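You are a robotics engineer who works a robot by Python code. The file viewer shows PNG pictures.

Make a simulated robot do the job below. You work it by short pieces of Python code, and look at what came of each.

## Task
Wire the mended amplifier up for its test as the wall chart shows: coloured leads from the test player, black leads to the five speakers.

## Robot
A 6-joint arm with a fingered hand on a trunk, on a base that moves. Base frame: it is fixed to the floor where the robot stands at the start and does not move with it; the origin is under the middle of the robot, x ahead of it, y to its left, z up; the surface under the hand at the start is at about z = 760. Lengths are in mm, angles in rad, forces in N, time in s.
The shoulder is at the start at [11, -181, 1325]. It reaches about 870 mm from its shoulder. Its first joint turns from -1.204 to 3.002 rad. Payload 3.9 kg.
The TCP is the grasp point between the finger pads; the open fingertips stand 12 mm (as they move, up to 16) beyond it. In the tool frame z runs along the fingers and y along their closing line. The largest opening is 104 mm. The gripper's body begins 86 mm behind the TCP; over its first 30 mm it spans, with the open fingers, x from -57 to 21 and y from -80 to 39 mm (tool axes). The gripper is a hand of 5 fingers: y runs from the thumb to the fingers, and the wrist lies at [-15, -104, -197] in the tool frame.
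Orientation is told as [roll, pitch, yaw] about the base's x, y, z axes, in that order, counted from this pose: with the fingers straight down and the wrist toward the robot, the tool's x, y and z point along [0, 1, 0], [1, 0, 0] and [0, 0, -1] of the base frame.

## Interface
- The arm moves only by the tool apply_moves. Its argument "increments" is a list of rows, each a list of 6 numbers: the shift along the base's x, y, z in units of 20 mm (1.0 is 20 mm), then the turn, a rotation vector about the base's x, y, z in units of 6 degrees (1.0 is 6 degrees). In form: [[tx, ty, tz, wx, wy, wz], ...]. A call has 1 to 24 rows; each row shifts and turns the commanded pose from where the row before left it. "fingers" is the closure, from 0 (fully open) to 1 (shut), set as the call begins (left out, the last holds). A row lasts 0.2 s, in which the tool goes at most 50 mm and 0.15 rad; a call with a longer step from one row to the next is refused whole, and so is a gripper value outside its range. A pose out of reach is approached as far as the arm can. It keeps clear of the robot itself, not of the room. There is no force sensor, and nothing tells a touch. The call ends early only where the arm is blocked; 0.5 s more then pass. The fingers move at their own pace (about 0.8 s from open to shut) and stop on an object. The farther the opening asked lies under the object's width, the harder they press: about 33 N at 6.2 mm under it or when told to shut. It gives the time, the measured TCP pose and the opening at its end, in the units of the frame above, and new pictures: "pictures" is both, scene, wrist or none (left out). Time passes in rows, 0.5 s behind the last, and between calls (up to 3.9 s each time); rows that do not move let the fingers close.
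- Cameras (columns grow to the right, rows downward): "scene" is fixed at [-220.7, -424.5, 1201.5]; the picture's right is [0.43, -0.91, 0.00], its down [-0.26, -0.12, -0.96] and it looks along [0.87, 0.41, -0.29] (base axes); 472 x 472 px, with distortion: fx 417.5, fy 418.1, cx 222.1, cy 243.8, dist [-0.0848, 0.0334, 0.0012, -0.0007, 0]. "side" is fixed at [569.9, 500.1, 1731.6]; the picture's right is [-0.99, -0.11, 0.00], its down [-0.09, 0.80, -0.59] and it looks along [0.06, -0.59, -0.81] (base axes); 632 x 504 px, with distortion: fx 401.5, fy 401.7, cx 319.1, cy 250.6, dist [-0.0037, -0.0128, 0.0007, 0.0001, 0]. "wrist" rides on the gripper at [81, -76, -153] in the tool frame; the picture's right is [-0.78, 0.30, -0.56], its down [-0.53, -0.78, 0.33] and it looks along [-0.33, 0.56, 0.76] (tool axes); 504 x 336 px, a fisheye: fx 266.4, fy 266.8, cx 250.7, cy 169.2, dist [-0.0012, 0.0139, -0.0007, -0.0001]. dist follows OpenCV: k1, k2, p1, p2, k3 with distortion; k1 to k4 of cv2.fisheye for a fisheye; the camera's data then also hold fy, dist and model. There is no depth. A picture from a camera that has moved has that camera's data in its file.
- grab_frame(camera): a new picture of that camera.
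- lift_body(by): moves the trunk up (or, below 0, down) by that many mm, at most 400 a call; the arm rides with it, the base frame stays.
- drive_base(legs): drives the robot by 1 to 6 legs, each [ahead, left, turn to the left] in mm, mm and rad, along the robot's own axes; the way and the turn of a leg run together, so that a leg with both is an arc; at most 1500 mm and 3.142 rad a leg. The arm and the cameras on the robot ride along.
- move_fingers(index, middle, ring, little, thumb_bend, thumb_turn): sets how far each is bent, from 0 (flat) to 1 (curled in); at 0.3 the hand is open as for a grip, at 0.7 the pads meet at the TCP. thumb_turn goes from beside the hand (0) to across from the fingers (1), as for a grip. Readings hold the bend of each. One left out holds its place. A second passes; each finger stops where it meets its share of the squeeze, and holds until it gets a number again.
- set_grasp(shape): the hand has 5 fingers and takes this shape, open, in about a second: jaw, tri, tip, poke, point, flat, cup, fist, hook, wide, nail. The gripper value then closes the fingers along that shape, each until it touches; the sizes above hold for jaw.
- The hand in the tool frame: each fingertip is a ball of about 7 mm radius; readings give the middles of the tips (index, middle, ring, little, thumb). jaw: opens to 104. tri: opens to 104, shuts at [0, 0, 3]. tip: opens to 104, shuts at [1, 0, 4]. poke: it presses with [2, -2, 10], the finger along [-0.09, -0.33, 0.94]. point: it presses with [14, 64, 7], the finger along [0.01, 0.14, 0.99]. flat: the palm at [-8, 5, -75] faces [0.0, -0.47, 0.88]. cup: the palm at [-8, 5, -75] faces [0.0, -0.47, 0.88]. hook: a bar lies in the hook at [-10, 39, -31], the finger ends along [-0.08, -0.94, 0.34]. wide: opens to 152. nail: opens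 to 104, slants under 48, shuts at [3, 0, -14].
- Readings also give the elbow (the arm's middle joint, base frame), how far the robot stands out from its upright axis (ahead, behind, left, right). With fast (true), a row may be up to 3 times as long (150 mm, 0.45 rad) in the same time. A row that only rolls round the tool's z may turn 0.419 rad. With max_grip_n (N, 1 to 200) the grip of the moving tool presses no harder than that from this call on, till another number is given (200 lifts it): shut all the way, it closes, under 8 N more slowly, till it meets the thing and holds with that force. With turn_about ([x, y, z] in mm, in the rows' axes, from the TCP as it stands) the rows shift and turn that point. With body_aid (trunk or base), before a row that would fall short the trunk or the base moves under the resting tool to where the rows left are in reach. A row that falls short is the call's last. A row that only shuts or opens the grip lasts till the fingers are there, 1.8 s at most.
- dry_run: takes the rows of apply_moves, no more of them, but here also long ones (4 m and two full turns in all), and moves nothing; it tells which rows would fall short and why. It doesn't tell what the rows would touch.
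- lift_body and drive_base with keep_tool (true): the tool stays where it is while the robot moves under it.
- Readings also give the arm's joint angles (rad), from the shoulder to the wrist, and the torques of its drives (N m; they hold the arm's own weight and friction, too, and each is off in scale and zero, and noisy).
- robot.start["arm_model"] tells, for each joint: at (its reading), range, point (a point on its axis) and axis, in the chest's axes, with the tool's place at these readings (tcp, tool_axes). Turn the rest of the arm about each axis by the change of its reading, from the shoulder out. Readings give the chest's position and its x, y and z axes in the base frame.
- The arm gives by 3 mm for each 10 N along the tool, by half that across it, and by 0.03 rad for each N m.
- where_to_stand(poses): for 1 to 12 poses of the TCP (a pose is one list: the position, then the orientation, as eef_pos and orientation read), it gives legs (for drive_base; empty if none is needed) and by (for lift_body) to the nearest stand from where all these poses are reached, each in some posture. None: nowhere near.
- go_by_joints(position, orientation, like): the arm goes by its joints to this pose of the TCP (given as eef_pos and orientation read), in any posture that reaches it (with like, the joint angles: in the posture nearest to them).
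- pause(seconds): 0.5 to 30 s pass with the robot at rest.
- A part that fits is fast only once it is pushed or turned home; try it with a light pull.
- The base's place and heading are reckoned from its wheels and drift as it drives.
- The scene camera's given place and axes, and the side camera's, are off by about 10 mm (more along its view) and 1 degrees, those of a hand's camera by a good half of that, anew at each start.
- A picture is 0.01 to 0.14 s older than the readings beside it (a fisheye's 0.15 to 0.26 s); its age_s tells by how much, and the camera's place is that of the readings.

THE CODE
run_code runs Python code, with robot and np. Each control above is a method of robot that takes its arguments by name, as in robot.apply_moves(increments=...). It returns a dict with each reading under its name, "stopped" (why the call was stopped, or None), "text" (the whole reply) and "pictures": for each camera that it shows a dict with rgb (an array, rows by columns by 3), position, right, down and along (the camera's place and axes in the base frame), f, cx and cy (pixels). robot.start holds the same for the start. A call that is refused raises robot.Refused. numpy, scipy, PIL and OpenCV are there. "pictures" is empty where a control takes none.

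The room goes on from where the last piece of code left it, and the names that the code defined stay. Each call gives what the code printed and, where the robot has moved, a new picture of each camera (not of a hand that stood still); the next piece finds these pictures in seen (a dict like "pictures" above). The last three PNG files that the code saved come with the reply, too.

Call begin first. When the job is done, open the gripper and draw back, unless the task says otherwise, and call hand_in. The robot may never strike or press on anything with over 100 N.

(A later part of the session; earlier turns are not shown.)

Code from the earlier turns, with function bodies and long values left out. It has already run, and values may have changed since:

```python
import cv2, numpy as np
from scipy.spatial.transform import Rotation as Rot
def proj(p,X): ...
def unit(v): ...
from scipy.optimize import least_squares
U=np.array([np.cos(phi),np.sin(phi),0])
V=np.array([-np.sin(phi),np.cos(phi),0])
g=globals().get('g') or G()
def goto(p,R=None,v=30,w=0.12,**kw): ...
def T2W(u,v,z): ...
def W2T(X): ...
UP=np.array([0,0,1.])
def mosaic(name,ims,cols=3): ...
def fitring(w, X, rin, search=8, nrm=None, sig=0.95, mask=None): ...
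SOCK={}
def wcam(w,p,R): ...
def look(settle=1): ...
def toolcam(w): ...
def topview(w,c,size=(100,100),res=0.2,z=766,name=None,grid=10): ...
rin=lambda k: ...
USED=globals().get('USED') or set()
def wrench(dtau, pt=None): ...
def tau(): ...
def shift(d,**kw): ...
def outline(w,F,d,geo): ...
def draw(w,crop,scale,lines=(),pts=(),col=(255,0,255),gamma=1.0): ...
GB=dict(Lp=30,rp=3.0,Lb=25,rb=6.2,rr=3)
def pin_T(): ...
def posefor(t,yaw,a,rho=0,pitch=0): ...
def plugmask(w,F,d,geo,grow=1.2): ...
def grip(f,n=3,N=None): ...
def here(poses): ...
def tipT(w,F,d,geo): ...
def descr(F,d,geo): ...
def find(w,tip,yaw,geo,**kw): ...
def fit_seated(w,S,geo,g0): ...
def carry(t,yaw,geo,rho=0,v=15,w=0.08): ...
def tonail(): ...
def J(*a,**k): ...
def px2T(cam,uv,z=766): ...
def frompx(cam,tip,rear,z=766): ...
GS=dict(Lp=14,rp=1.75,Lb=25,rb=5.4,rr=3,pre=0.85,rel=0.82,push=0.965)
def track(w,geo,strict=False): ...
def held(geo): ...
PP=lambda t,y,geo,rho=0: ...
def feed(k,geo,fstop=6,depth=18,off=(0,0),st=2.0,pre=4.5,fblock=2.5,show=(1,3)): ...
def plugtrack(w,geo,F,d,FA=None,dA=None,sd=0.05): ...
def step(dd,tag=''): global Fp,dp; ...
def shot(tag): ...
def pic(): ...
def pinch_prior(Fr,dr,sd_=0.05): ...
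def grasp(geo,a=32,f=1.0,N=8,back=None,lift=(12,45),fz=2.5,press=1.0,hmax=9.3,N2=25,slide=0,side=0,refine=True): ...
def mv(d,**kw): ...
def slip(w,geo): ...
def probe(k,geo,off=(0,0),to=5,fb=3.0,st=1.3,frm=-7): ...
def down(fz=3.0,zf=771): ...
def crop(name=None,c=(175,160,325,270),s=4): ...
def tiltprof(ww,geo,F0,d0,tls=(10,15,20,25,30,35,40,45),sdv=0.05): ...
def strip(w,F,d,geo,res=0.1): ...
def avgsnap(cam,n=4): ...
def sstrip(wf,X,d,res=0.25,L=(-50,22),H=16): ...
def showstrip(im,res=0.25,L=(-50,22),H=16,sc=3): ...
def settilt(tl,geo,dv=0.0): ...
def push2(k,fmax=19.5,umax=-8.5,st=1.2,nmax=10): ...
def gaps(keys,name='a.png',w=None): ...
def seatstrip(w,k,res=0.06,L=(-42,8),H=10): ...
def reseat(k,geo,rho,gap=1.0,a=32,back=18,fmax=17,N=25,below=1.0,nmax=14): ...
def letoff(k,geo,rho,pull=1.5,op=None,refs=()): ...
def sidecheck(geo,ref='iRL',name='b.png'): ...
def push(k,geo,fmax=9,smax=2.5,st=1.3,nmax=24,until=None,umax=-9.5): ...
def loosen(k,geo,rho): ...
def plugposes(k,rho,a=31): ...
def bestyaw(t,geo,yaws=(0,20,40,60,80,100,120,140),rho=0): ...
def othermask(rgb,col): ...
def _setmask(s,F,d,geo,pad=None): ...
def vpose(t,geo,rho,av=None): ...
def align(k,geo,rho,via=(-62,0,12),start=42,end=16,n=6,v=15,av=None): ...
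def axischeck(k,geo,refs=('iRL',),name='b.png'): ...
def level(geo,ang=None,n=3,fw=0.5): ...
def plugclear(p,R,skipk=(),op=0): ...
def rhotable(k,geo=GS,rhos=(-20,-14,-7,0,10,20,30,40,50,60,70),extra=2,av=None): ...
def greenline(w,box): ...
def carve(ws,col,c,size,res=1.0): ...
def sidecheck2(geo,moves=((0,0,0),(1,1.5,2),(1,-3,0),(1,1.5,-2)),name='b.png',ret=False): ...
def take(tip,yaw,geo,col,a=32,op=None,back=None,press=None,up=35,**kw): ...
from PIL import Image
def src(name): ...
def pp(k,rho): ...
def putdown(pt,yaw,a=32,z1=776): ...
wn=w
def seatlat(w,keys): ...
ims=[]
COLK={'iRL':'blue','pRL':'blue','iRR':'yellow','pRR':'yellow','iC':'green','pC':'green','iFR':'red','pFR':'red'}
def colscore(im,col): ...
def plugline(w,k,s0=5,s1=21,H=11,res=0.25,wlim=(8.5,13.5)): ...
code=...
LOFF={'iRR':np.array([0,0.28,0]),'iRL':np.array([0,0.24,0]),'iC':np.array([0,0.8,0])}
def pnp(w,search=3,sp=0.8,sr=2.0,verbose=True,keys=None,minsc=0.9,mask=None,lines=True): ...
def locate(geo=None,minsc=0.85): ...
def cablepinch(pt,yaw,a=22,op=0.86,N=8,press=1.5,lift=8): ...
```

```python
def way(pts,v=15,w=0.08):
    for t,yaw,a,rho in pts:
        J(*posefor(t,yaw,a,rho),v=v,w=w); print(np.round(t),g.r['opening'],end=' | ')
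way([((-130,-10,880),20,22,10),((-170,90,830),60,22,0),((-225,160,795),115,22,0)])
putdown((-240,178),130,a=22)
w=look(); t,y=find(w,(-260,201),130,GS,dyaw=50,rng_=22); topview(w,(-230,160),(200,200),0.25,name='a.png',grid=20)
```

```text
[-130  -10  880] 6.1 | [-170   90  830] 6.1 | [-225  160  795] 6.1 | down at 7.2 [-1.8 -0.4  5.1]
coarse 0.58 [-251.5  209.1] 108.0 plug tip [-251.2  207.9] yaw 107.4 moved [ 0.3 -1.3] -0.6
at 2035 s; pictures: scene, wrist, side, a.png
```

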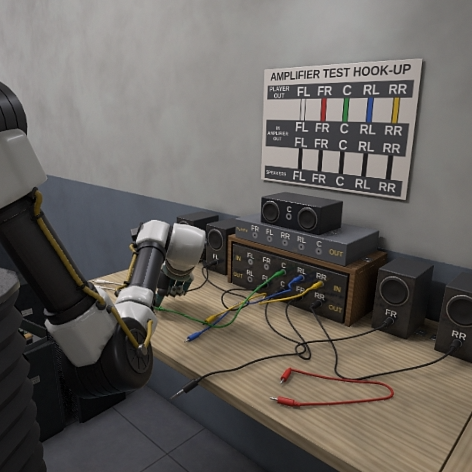

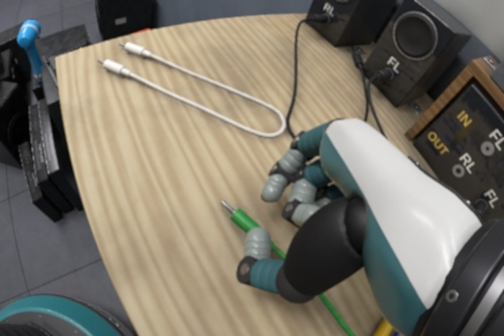

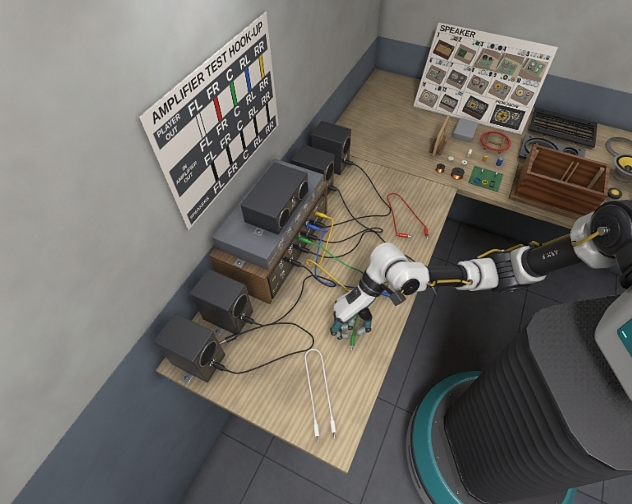

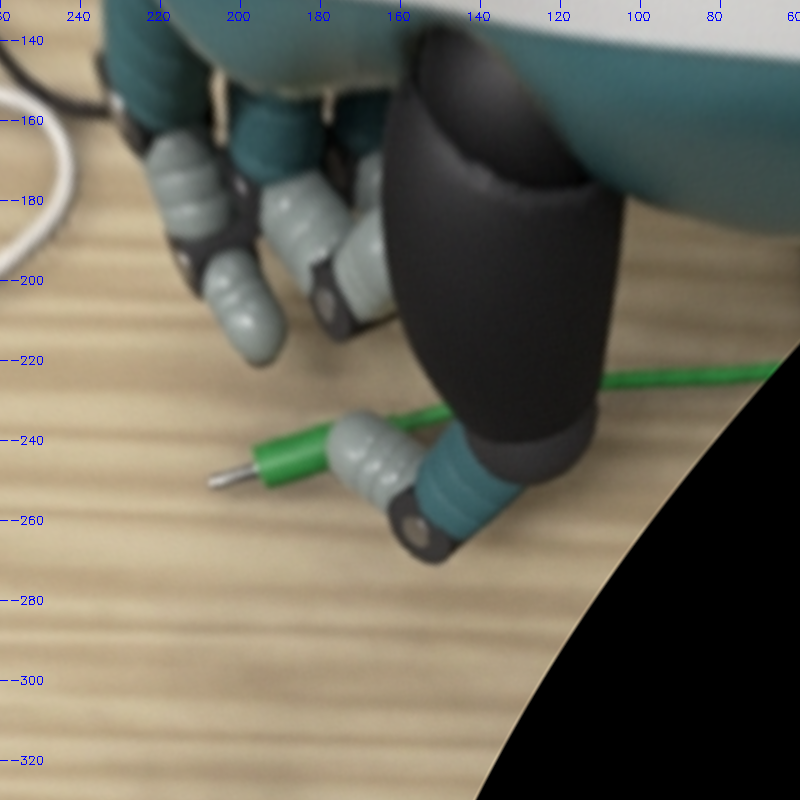

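```python
ok=take(t,y,GS,'green',a=32); print(ok, g.r['bend'])
```

```text
coarse 0.53 plug tip [-252.1  208.7] yaw 107.5 moved [ 0.1 -1.2] 0.1
plug tip [-252.7  208.5] yaw 107.0 moved [-0.6 -0.2] -0.5
tilt 32 tips above table 7.6 rings 3 [-1.1 -1.8  3.7]
tips [3.8, 9.8, -15.1] [3.2, -10.9, -16.0]
table tip [26.9 -1.   1.3] F [15.3 -1.3 -6. ] tilt 32.1 side 1.2 rms 1.51 grip at 15.1, axis below 1.9
lift  tip [26.7 -1.4  1.6] F [15.2 -1.7 -5.7] tilt 32.3 side 1.2 rms 1.45 tips [  3.5   9.4 -14.1] [  2.1 -11.6 -16.1]
opening 7.7 6.9 tip [27.  -1.8  1.6] F [15.4 -1.8 -5.7] tilt 32.1 side 0.0 rms 1.37
True [0.74, 1.0, 1.0, 1.0, 0.5, 1.0]
at 2054 s; pictures: scene, wrist, side, a.png
```

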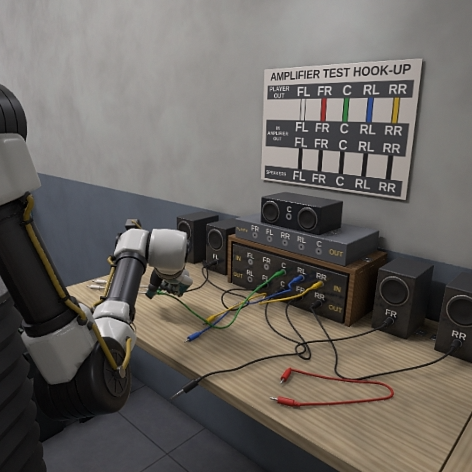

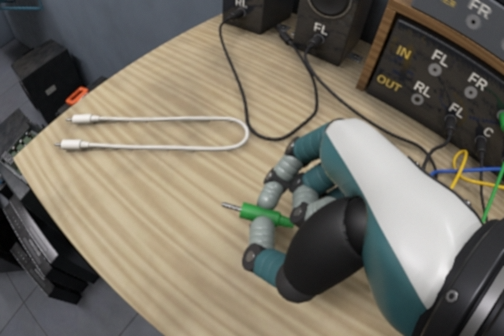

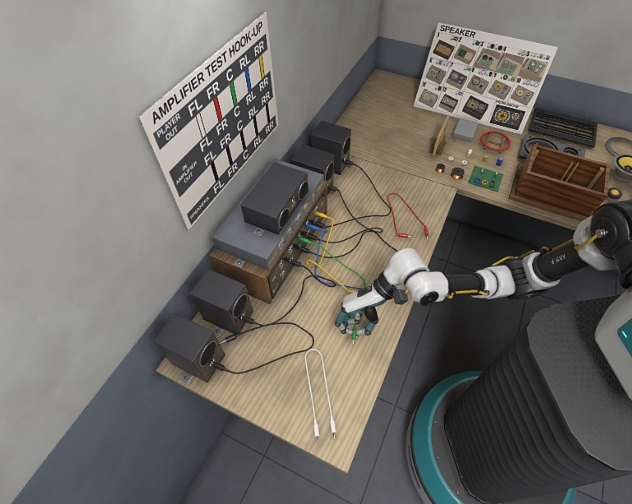

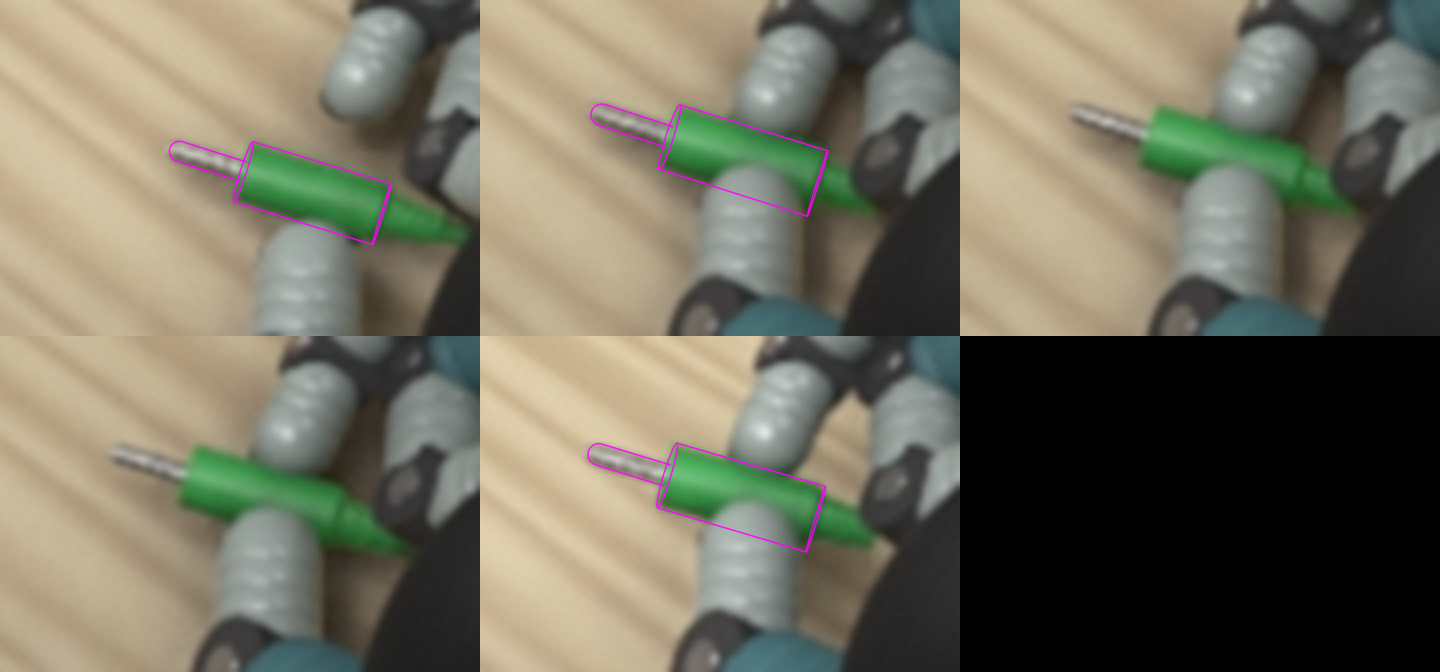

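```python
def cr(t,yaw,geo,rho=0,**k):
    carry(t,yaw,geo,rho,**k); print('   open',g.r['opening'],'mid',g.r['fingertips'][1]); g.cims.append(draw(g.w,(195,175,315,259),4,outline(toolcam(g.w),g.F,g.d,geo)))
g.cims=[]; g.bias=np.zeros(3)
cr((-170,110,835),55,GS,0); cr((-120,20,880),20,GS,10); cr((-80,-60,910),5,GS,22); cr(SOCK['pC']+[-50,0,0],0,GS,30)
g.est=np.zeros(3); w=locate(GS); track(w,GS); tiltprof(w,GS,g.F,g.d); sidecheck2(GS); mosaic('a.png',g.cims,2); print(g.bias)
```

```text
carry tip [27.1 -1.8  1.6] F [15.5 -1.8 -5.7] tilt 32.2 side -0.2 rms 1.41
   open 6.9 mid [-8.2, -1.7, -57.9]
carry tip [27.1 -1.7  1.6] F [15.5 -1.8 -5.7] tilt 32.1 side 0.2 rms 1.42
   open 6.9 mid [-8.2, -1.7, -57.9]
carry tip [27.5  0.3  1.6] F [15.9 -0.5 -5.7] tilt 32.2 side 3.2 rms 2.12
   open 7.0 mid [-8.2, -1.7, -57.9]
carry tip [27.2 -0.6  1.7] F [15.6 -1.3 -5.5] tilt 32.1 side 2.8 rms 1.43
   open 6.9 mid [-8.2, -1.7, -57.9]
10:1.972(-6.7) 15:1.673(-4.6) 20:1.486(-2.5) 25:1.417(-0.5) 30:1.422(1.7) 35:1.489(4.2) 40:1.602(6.6) 45:1.756(8.9)
side gain 0.70 rings [6, 6, 5, 6] tip [27.3 -0.8  1.7] F [15.7 -1.3 -5.6] tilt 32.1 side 2.2 rms 1.48 open 6.8
[ 0.18  0.41 -0.66]
at 2067 s; pictures: scene, wrist, side, b.png, a.png
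```

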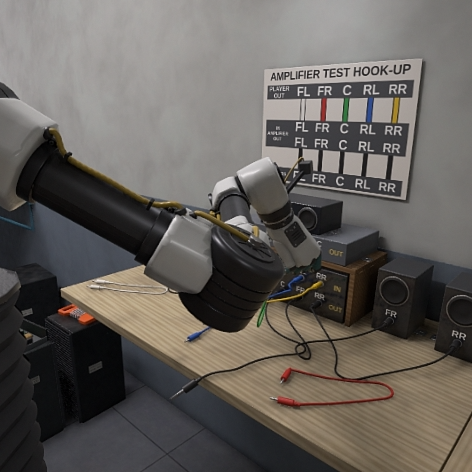

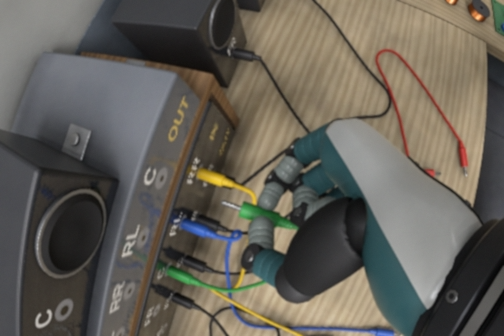

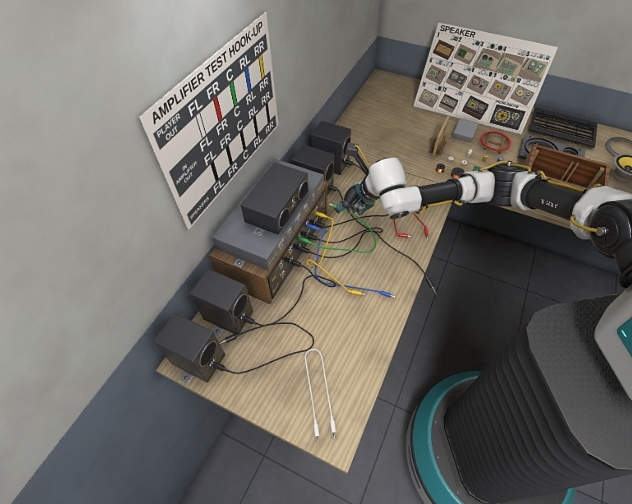

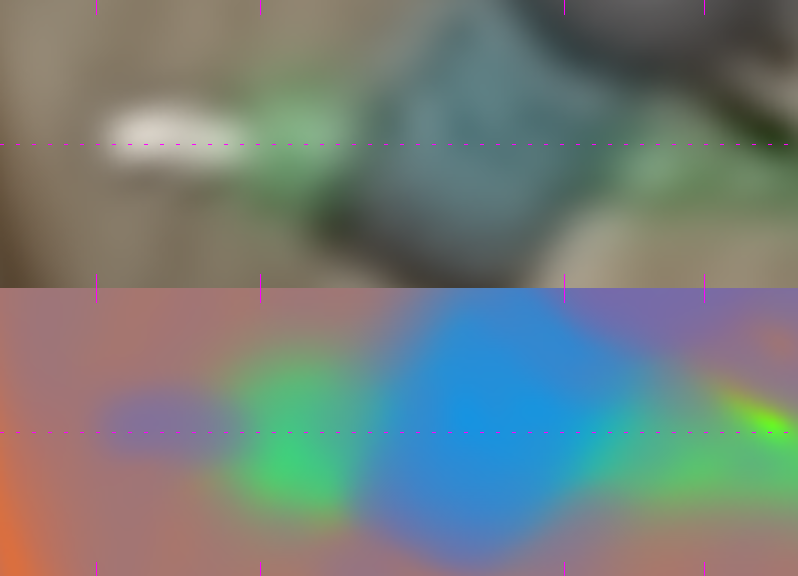

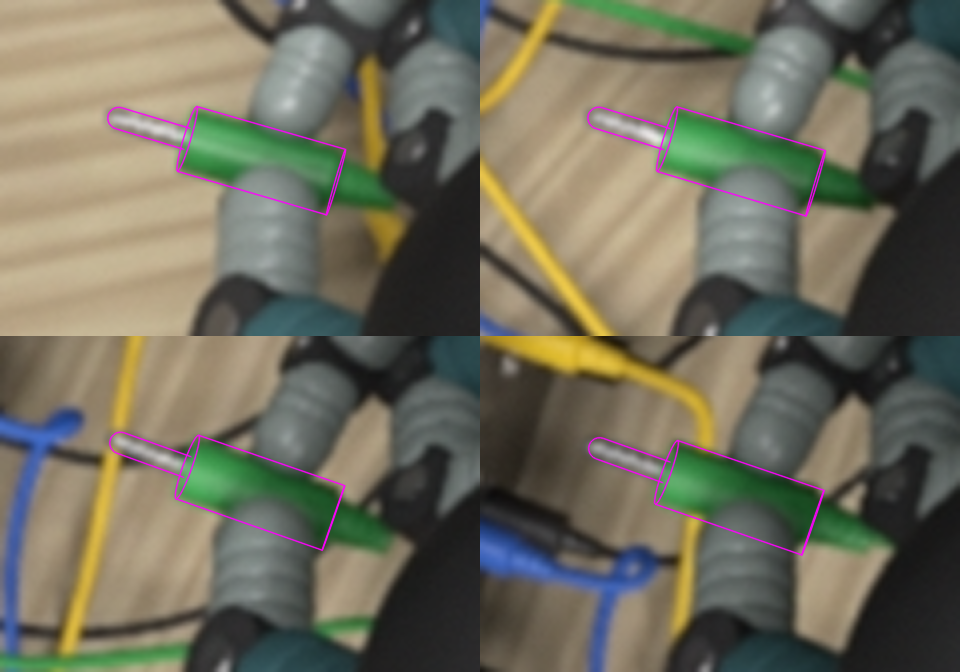

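```python
code='''
def probe2(k,geo,off=(0,0),to=4,fb=2.4,st=0.9,sb=0.55):
    S=SOCK[k]; g.off=off; log=[]; H=[]
    def obs():
        w=locate(geo); track(w,geo); r=tipT(w,g.F,g.d,geo)-S; good=w['nr']>=2 or w['nl']>=1
        H.append(r-g.est+0); 
        if good: g.est=g.est+np.array([0.3,0.55,0.4])*(r-g.est)
        log.append('[%d,%d %s]'%(w['nr'],w['nl'],r.round(1))); return w
    for u in (-10,-7.5,-5.5,-4.2):
        e=g.est; mv((u-e[0],off[0]-e[1],off[1]-e[2])); obs()
    e=g.est; mv((0.8,off[0]-e[1],off[1]-e[2])); print(' '.join(log)); log=[]
    T=[tau()]; g.Fs,g.ds=g.F.copy(),g.d.copy(); g.fw=[]; res='in'; s0=[]; g.t0=T[0]; g.s0=0
    while g.est[0]<to:
        mv((st,0,0))
        if g.est[0]<-1.2: T.append(tau()); g.t0=np.mean(T[-3:],0)
        Fz=wrench(tau()-g.t0); w=look(0); g.fw.append(w); sl,sa=slip(w,geo)
        if g.est[0]<-1.2: s0.append(sl); g.s0=np.mean(s0)
        log.append('%.1f:%.1f|%.1f,%.0f'%(g.est[0],-Fz[0],sl-g.s0,sa))
        if g.est[0]>-1.5 and (-Fz[0]>fb or sl-g.s0>sb):
            res='blocked' if g.est[0]<2.6 else 'in'; break
    print(' '.join(log),res,'open',g.r['opening'])
    w2=pnp(g.fw[-1],verbose=False); print('last pose rel',(tipT(w2,g.F,g.d,geo)-S).round(1),w2['nr'],w2['nl'])
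    mosaic('b.png',[draw(w,(195,175,295,240),4,gamma=0.8) for w in g.fw[-6:]]); return res
'''
open('lib37.py','w').write(code); exec(code)
settilt(27.7,GS,1.1)
est=align('pC',GS,22,via=None,start=30,end=15,n=3); print(g.r['opening'])
res=probe2('pC',GS)
```

```text
set tip [28.2 -1.5  0.8] F [16.1 -1.4 -5.6] tilt 27.7 side -0.1 rms 1.46
 rings 3 tip [28.1 -1.2  0.7] F [15.9 -1.4 -5.6] tilt 27.6 side 0.6 rms 1.73 | rel [-35.1   0.1  -1.7] ang [-0.9 -0.2]
  r 2 rel [-30.7   0.1   0.1] est [-30.7   0.1   0.1] tip [28.  -1.4  0.7] F [15.9 -1.5 -5.6] tilt 27.7 side 0.5 rms 2.08
  r 1 rel [-25.5   0.9   0.7] est [-25.5   0.5   0.5] tip [28.3 -1.9  0.6] F [16.2 -1.4 -5.8] tilt 27.7 side -1.9 rms 1.67
  r 1 rel [-20.9   0.1   0.2] est [-20.6   0.1   0. ] tip [28.2 -2.   0.6] F [16.1 -1.5 -5.8] tilt 27.7 side -1.8 rms 1.77
  r 0 rel [-15.6   0.9  -0.3] est [-15.6   0.1  -0. ] tip [28.3 -1.9  0.6] F [16.2 -1.5 -5.8] tilt 27.7 side -2.0 rms 1.48
ang [2.4 0.8] bias [ 0.6  0.4 -1.1]
6.4
[0,3 [-10.1   0.5  -1.7]] [0,3 [-8.1  1.2 -0.6]] [0,3 [-3.8  0.7 -1.5]] [0,3 [-3.8  0.4 -1.3]]
-2.4:-0.1|0.0,5 -1.5:-0.4|-0.0,4 -0.6:-0.7|0.0,5 0.3:-0.5|0.1,6 1.2:1.0|0.0,5 2.1:2.5|1.0,4 blocked open 6.5
last pose rel [ 1.  -1.   2.5] 0 2
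at 2080 s; pictures: scene, wrist, side, a.png, b.png
```

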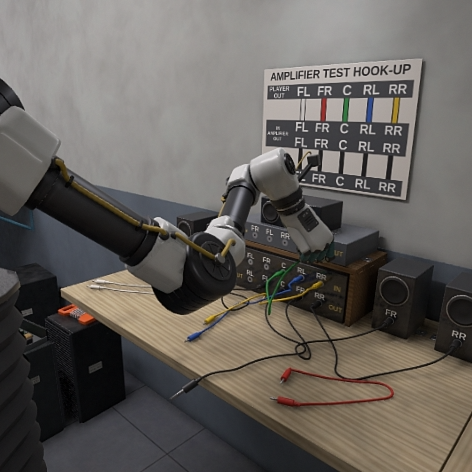

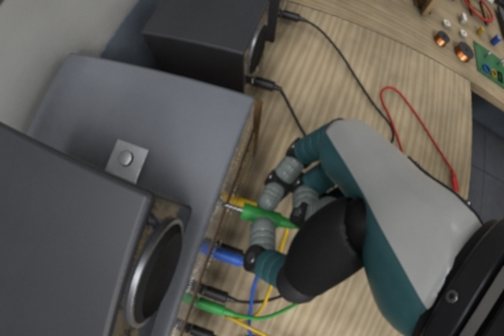

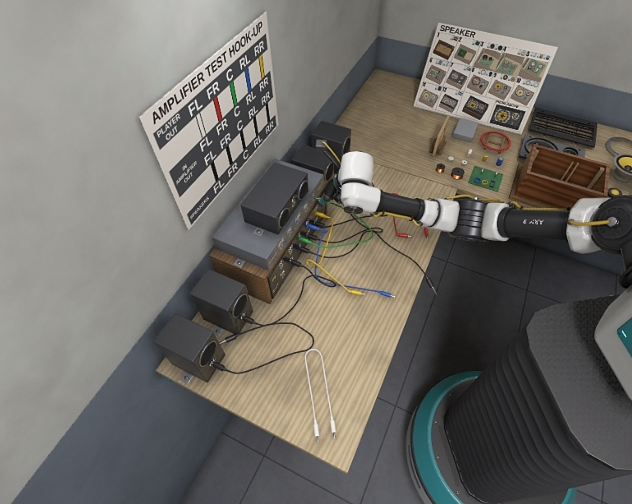

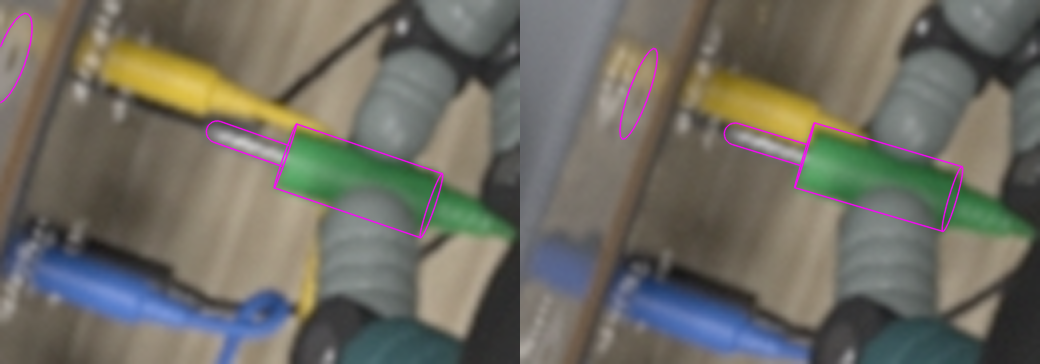

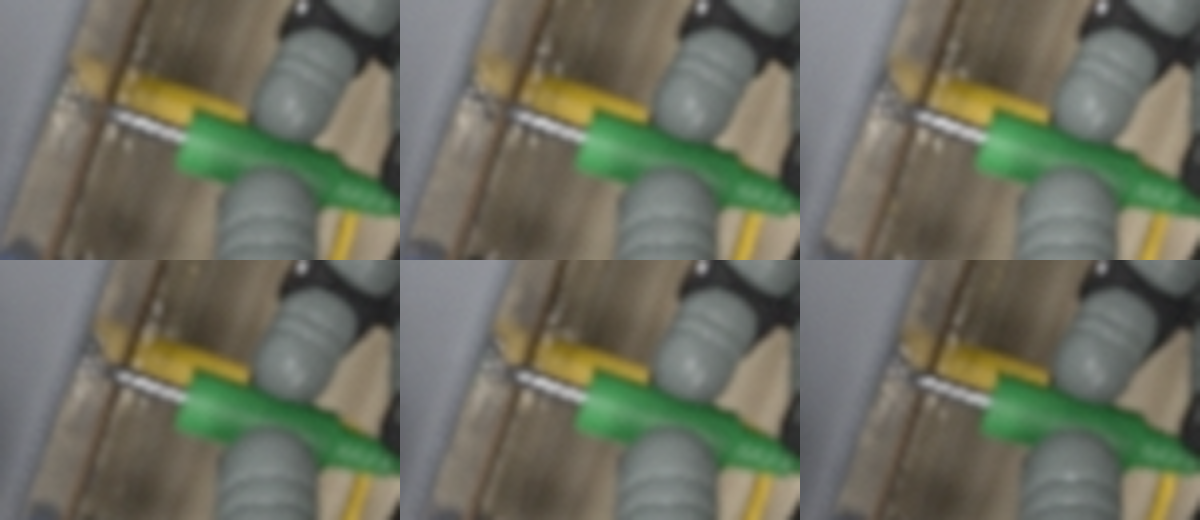

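```python
mv((-7,0,0),n=2)
S=SOCK['pC']
for w in g.fw:
    w2=pnp(w,verbose=False); print((tipT(w,g.F,g.d,GS)-S).round(1),(tipT(w2,g.F,g.d,GS)-S).round(1),{k:(None if plugline(w,k) is None else round(plugline(w,k)[0],2)) for k in LOFF},w2['lres'])
print(g.bias)
for x in g.sc:
    w0=dict(x[0]); 
    w2=pnp(w0,verbose=False,lines=False); print('standoff',w2['nr'],(W2T(w2['p'])-W2T(w0['p'])).round(2),{k:(None if plugline(w2,k) is None else round(plugline(w2,k)[0],2)) for k in LOFF},w2['sd'].round(2))
w=look(); ims=[]
for ww in (g.fw[0],g.fw[-2],w):
    w2=pnp(ww,verbose=False); c=(195,180,265,230); im=draw(w2,c,8,gamma=0.9).copy()
    for q in proj(w2,np.array([T2W(*(S+[0,s,0])) for s in (-6,0,6)])): cv2.circle(im,(int(round((q[0]-c[0]+0.5)*8-0.5)),int(round((q[1]-c[1]+0.5)*8-0.5))),2,(255,0,255),-1)
    ims.append(im)
mosaic('a.png',ims,3)
```

```text
[-3.  -1.7  3.2] [-3.  -0.5  2.7] {'iRR': None, 'iRL': 1.22, 'iC': 0.05} {'iRL': -0.3, 'iC': 0.21}
[-0.5 -1.7  3.1] [-0.6 -0.2  2.7] {'iRR': None, 'iRL': 1.49, 'iC': 0.36} {'iRL': -0.28, 'iC': 0.18}
[-0.5 -1.   5.3] [-0.5 -0.7  4.3] {'iRR': None, 'iRL': 0.23, 'iC': -1.28} {'iRL': -0.39, 'iC': 0.39}
[-0.6 -0.9  4.9] [-0.6 -0.1  4.2] {'iRR': None, 'iRL': 0.75, 'iC': -0.55} {'iRL': -0.34, 'iC': 0.27}
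[ 0.2 -1.5  3.6] [ 0.2 -0.4  3.2] {'iRR': None, 'iRL': 1.04, 'iC': -0.11} {'iRL': -0.28, 'iC': 0.2}
[ 1.  -2.1  2.8] [ 1.  -1.   2.5] {'iRR': None, 'iRL': 0.99, 'iC': -0.03} {'iRL': -0.23, 'iC': 0.16}
[ 0.5   1.78 -3.5 ]
standoff 5 [ 0.01 -0.03 -0.09] {'iRR': -0.25, 'iRL': -0.06, 'iC': -0.67} [0.08 0.08 0.13]
standoff 5 [-0.03 -0.05  0.04] {'iRR': -0.11, 'iRL': -0.01, 'iC': -0.61} [0.08 0.07 0.13]
standoff 5 [-0.02 -0.02  0.03] {'iRR': -0.12, 'iRL': -0.09, 'iC': -0.65} [0.08 0.07 0.13]
standoff 4 [ 0.   -0.06 -0.11] {'iRR': -0.05, 'iRL': -0.04, 'iC': -0.61} [0.09 0.08 0.13]
at 2081 s; pictures: scene, wrist, side, a.png
```

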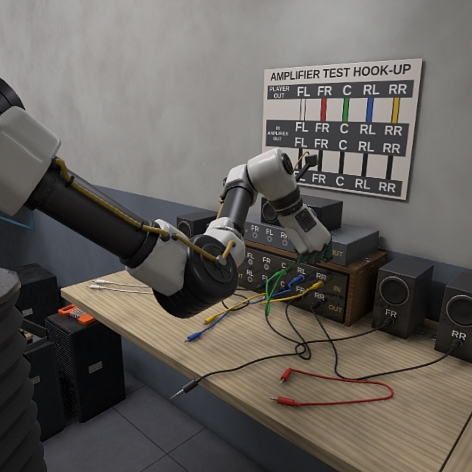

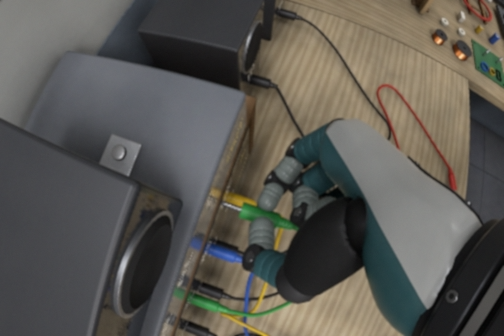

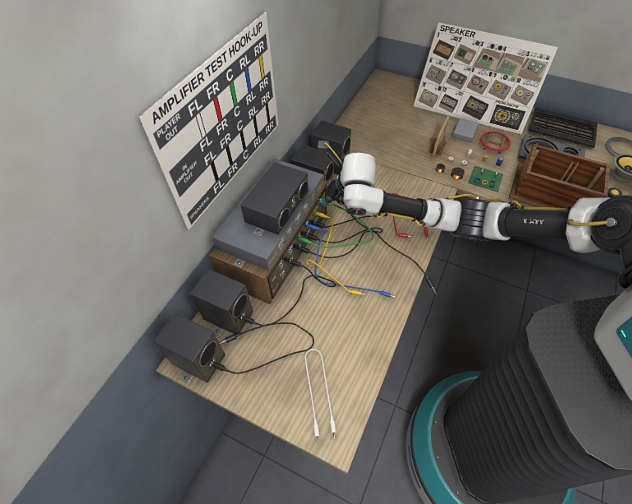

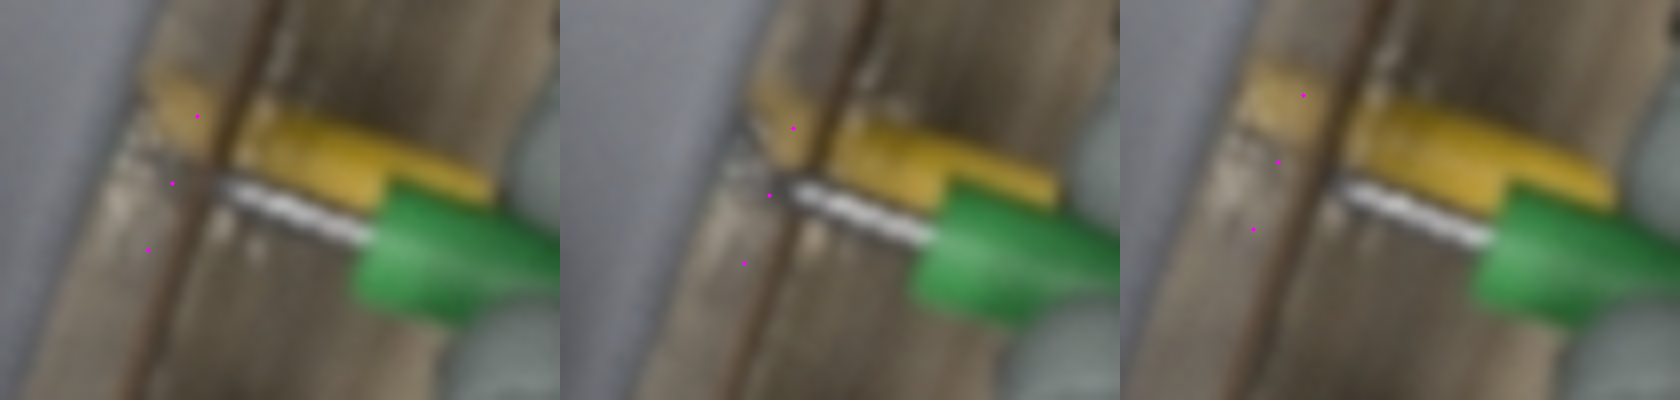

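```python
code='''
_pnp=pnp
def pnp(w,search=3,sp=0.8,sr=2.0,verbose=True,keys=None,minsc=0.9,mask=None,lines=False): return _pnp(w,search,sp,sr,verbose,keys,minsc,mask,lines)
LOFF={'iRR':np.array([0,0.15,0]),'iRL':np.array([0,0.1,0]),'iC':np.array([0,0.65,0])}
def biased(w,b):
    b=b[0]*U+b[1]*V+b[2]*UP; w0=wcam(dict(w),w['p']+b,w['R']); w0['p']=w['p']+b; return w0
def latfix(w,S,amax=24):
    # sideways correction (panel frame) of the hand from seated plugs seen near the socket's ray
    r0=unit(T2W(*S)-w['position']); e0=unit(np.cross(r0,U)); cs=[];ws=[];ks=[]
    for k in LOFF:
        X=T2W(*SOCK[k]); r=unit(X-w['position']); e=unit(np.cross(r,U)); an=np.degrees(np.arccos(np.clip(e@e0,-1,1)))
        if an>amax or np.linalg.norm(X-w['position'])>330: continue
        o=plugline(w,k)
        if o and abs(o[0])<4: cs.append((o[0]-LOFF[k][1]*(V@o[2]))/(e@e0)); ws.append(1/(1+(an/8)**2)); ks.append(k)
    if not cs: return None,[]
    c=np.average(cs,weights=ws); return -c*np.array([e0@U,e0@V,e0@UP]),ks
def probe2(k,geo,off=(0,0),to=4,fb=2.4,st=0.9,sb=0.55,us=(-10,-8,-6.5,-5.2,-4.2),trk=True):
    S=SOCK[k]; g.off=off; log=[]; b=g.bias.copy(); H=[]; c=np.zeros(3)
    def obs():
        w=biased(look(),b)
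        if trk: track(w,geo)
        d,ks=latfix(w,S); H.append((w,c.copy(),d))
        R_=[tipT(x,g.F,g.d,geo)-S-cc+(0 if dd is None else dd) for x,cc,dd in H]
        wt=[(1 if dd is not None else 0.4)*0.8**(len(H)-i) for i,(x,cc,dd) in enumerate(H)]
        g.est=np.average(R_,0,wt)+c; log.append('[%s %s]'%(','.join(ks),(R_[-1]+c).round(1)))
    obs()
    for u in us:
        e=g.est; d=np.array([u-e[0],off[0]-e[1],off[1]-e[2]]); mv(d); c+=d; obs()
    e=g.est; mv((0.8,off[0]-e[1],off[1]-e[2])); print(' '.join(log),'est',e.round(1),descr(g.F,g.d,geo)); log=[]
    T=[tau()]; g.Fs,g.ds=g.F.copy(),g.d.copy(); g.fw=[]; res='in'; s0=[]; g.t0=T[0]; g.s0=0; R_=[]
    while g.est[0]<to:
        mv((st,0,0))
        if g.est[0]<-1.2: T.append(tau()); g.t0=np.mean(T[-3:],0)
        Fz=wrench(tau()-g.t0); w=look(0); g.fw.append(w); sl,sa=slip(w,geo)
        wb=biased(w,b); d,ks=latfix(wb,S); R_.append(tipT(wb,g.F,g.d,geo)-S+(0 if d is None else d))
        if g.est[0]<-1.2: s0.append(sl); g.s0=np.mean(s0)
        log.append('%.1f:%.1f|%.1f,%.0f'%(g.est[0],-Fz[0],sl-g.s0,sa))
        if g.est[0]>-1.5 and (-Fz[0]>fb or sl-g.s0>sb):
            res='blocked' if g.est[0]<2.8 else 'in'; break
    print(' '.join(log),res,'open',g.r['opening'],'mean vz',np.mean(R_,0)[1:].round(1))
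    mosaic('b.png',[draw(w,(195,175,295,240),4,gamma=0.8) for w in g.fw[-6:]]); return res
'''
open('lib38.py','w').write(code); exec(code)
g.bias=np.array([0.2,0.4,-0.65])
mv((-6,1,-3),n=2)
res=probe2('pC',GS)
```

```text
[iRR,iRL,iC [-11.    1.    0.6]] [iRR,iRL,iC [-9.7  0.4  1.3]] [iRR,iRL,iC [-9.2  0.2 -1.4]] [iRR,iRL,iC [-6.8  0.8 -0.4]] [iRL,iC [-5.6 -0.5 -1.6]] [iRR,iRL,iC [-3.6  0.2 -1.1]] est [-4.  -0.1 -0.3] tip [28.4 -3.3  0.6] F [16.3 -2.1 -5.8] tilt 27.6 side -4.7 rms 1.89
-2.3:0.3|0.0,1 -1.4:0.4|0.0,1 -0.5:0.3|0.1,2 0.4:0.4|0.0,1 1.3:0.7|0.0,2 2.2:2.8|0.9,3 blocked open 5.9 mean vz [-1.3  0.1]
at 2091 s; pictures: scene, wrist, side, b.png
```

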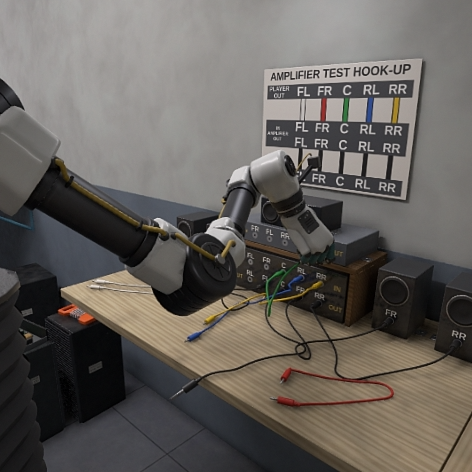

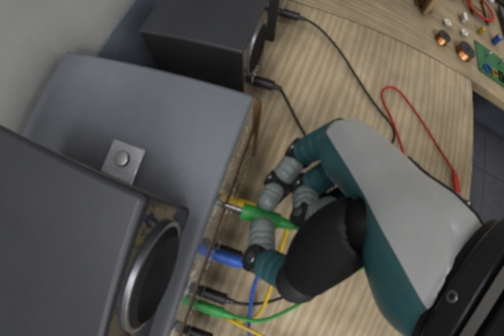

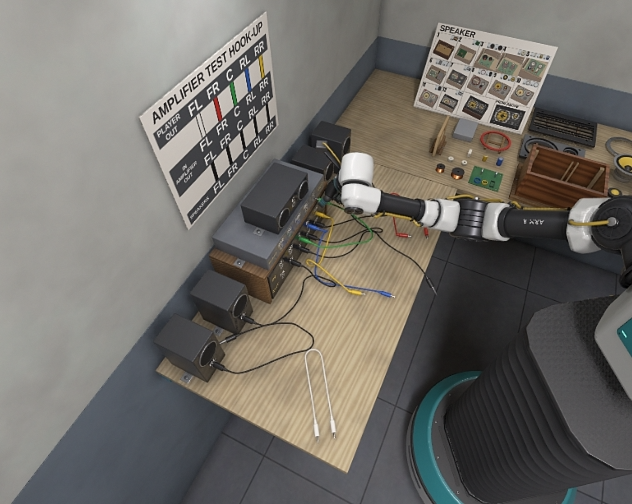

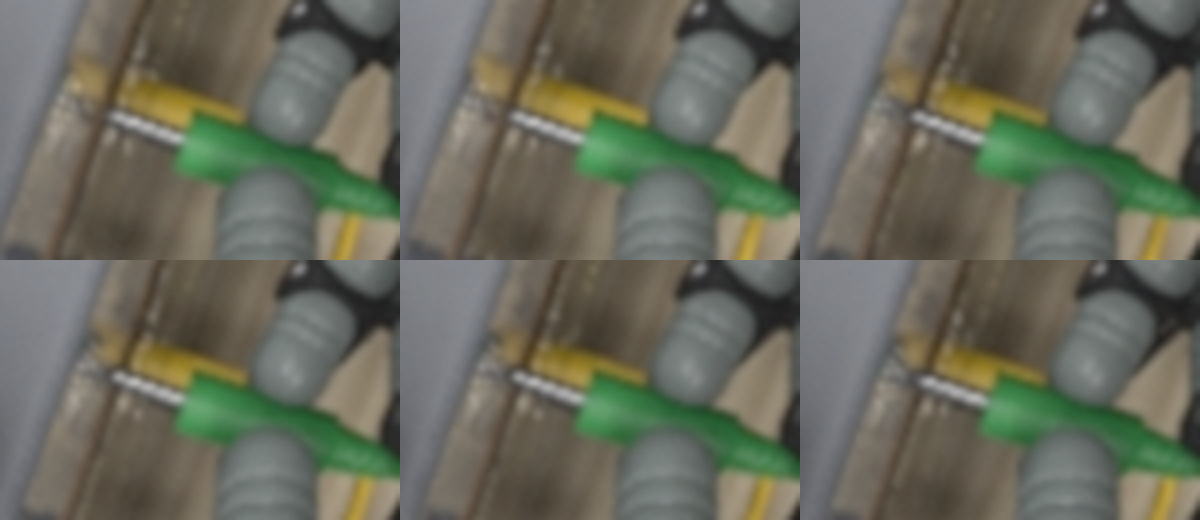

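```python
mv((-8,0,0),n=2); mv((-25,0,0),n=3)
g.F,g.d=np.array([16.1,-1.4,-5.6]),unit(np.array([12.1,-0.1,6.4]))
goto(*vpose(SOCK['pC']+[-48,0,0],GS,31),v=10,w=0.06); g.est=np.zeros(3)
w=locate(GS); track(w,GS); tiltprof(w,GS,g.F,g.d); sidecheck2(GS); print(g.bias)
Image.fromarray(draw(g.w,(195,175,315,259),6,outline(toolcam(g.w),g.F,g.d,GS))).save('a.png')
```

```text
10:1.787(-6.1) 15:1.540(-4.0) 20:1.394(-1.7) 25:1.356(0.4) 30:1.378(2.6) 35:1.470(4.9) 40:1.623(7.4) 45:1.799(9.6)
side gain 0.72 rings [5, 4, 4, 5] tip [28.1 -1.2  1. ] F [15.9 -1.6 -5.3] tilt 27.7 side 1.7 rms 1.21 open 5.4
[ 0.06  0.28 -0.82]
at 2098 s; pictures: scene, wrist, side, b.png, a.png
```

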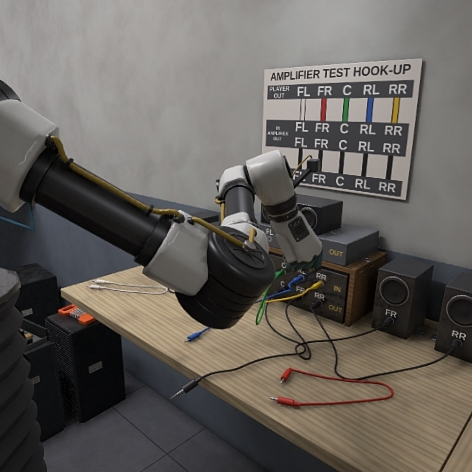

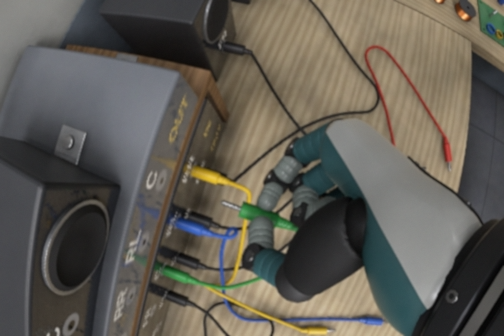

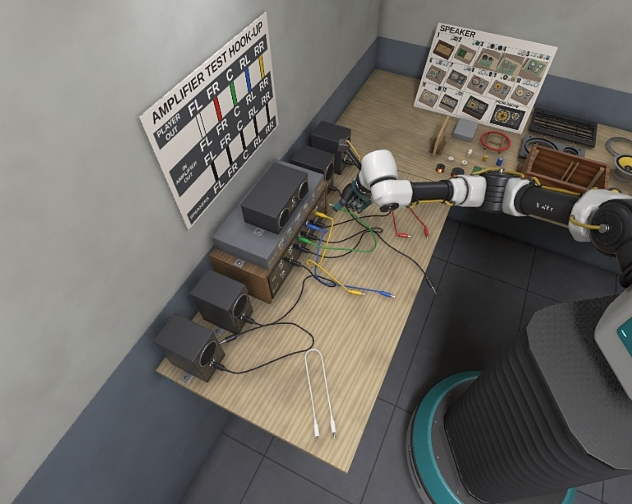

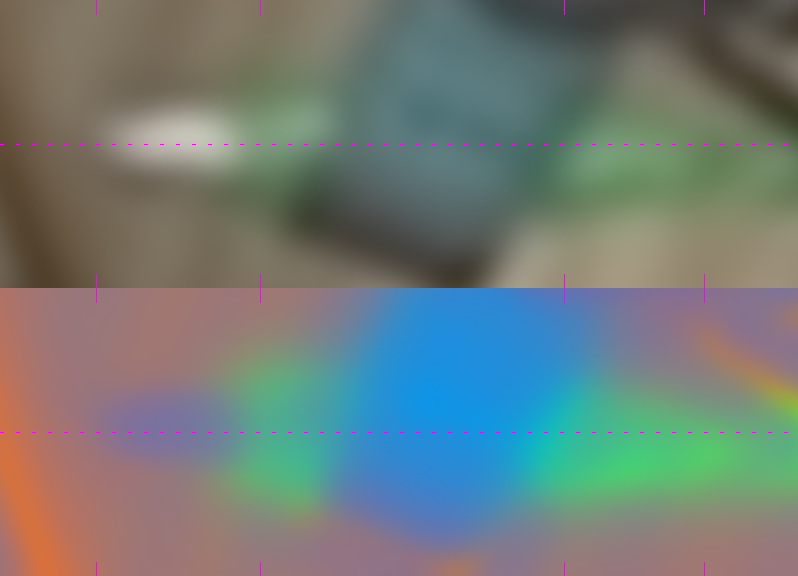

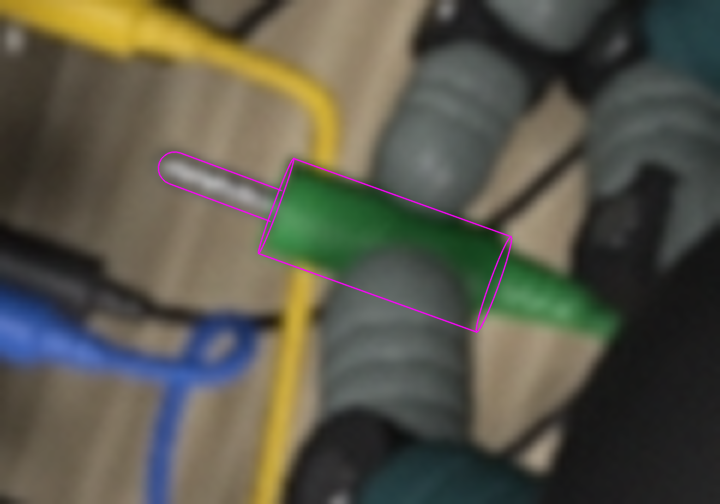

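```python
settilt(25.2,GS,0.5)
w=locate(GS); r=tipT(w,g.F,g.d,GS)-SOCK['pC']; print(r.round(1),w['nr']); g.est=r
mv((-30-r[0],-r[1],-r[2]),n=3); w=locate(GS); track(w,GS); r=tipT(w,g.F,g.d,GS)-SOCK['pC']; print(r.round(1),w['nr'],g.bias.round(2))
if w['nr']<3: g.bias=np.array([0.06,0.28,-0.8])
mv((16,0,0),n=3)
res=probe2('pC',GS)
```

```text
set tip [28.6 -1.5  0.4] F [16.2 -1.7 -5.4] tilt 25.2 side 0.6 rms 1.28
[-44.    0.8  -0.1] 4
[-30.9   0.2   0.6] 2 [-0.41  0.69 -0.39]
[iRR,iRL,iC [-13.8   0.    0.3]] [iRR,iRL,iC [-9.8 -0.4 -0.3]] [iRR,iRL,iC [-8.4  0.9 -0.6]] [iRR,iRL,iC [-6.   0.2 -0.4]] [iRR,iRL,iC [-4.1 -0.1 -0.2]] [iRR,iRL,iC [-4.6  0.2  0.9]] est [-4.3  0.1  0.3] tip [28.8 -1.8  0.5] F [16.4 -1.7 -5.4] tilt 25.2 side -0.2 rms 1.38
-2.6:-0.2|0.0,0 -1.7:-0.0|-0.0,0 -0.8:0.0|0.3,-1 0.1:-0.6|0.3,-1 1.0:-0.2|0.3,-1 1.9:-0.1|0.3,-1 2.8:0.5|0.4,-2 3.7:-0.1|0.5,-2 4.6:1.7|0.6,-2 in open 5.6 mean vz [ 0.  -0.5]
at 2110 s; pictures: scene, wrist, side, b.png
```

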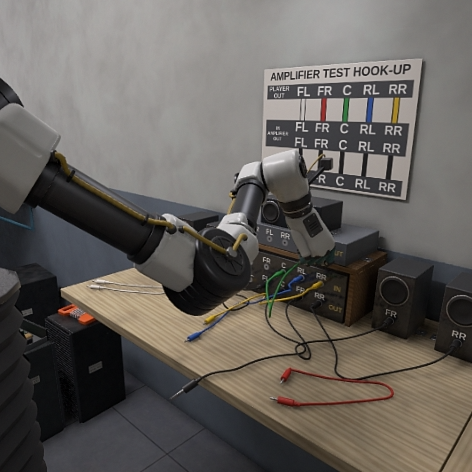

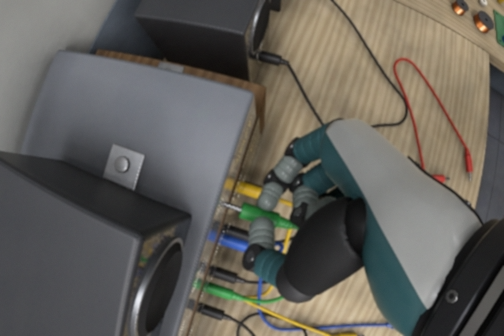

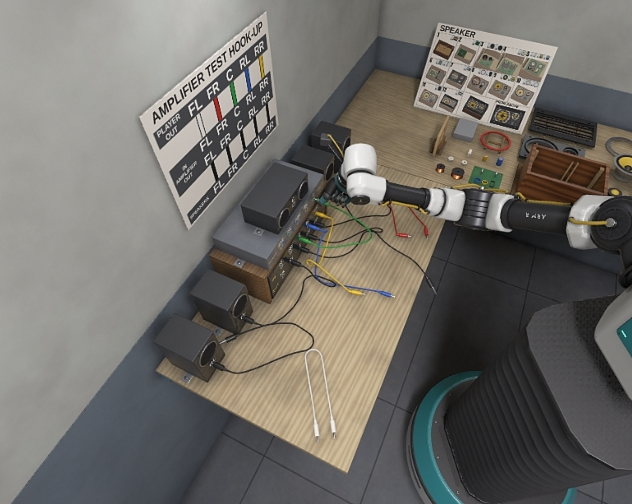

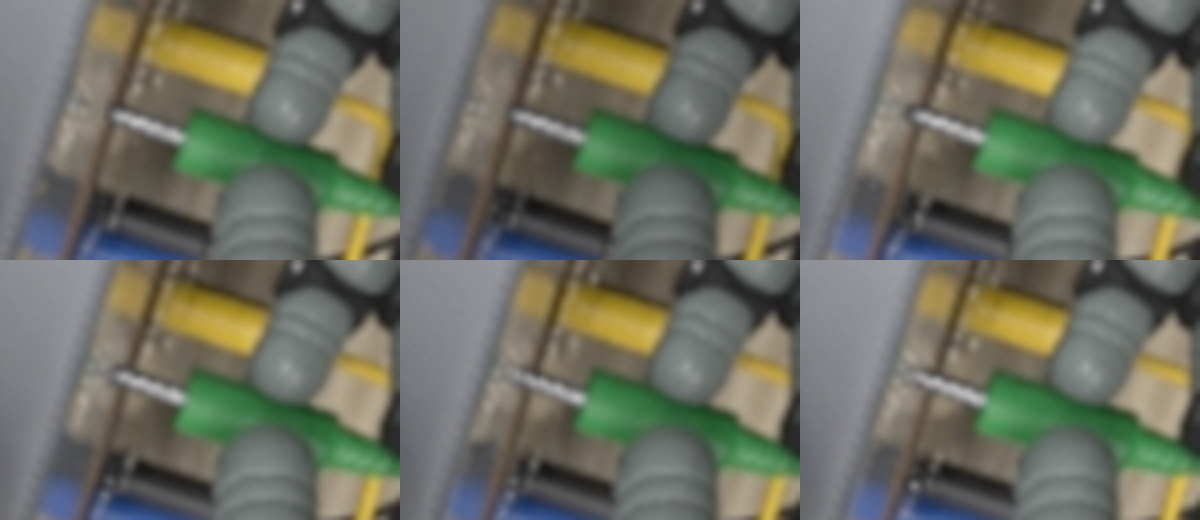

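```python
dep,Fz=push('pC',GS,fmax=7,smax=2.5,st=1.2,until=9.5); print(g.r['opening'])
```

```text
2.9:1.6|1.1,-2 3.9:2.5|1.2,-1 6.5:4.0|1.5,0 5.3:3.8|1.7,0 5.5:4.6|1.7,-0 8.3:6.0|2.0,-1 8.4:7.6|2.2,-0
F [-7.6  1.2  1.4] dep [8.4 1.2 0.5] pinch [-19.4  -0.7   0.2] clear (58.2, 'spkC', 17)
6.0
at 2115 s; pictures: scene, wrist, side, b.png
```

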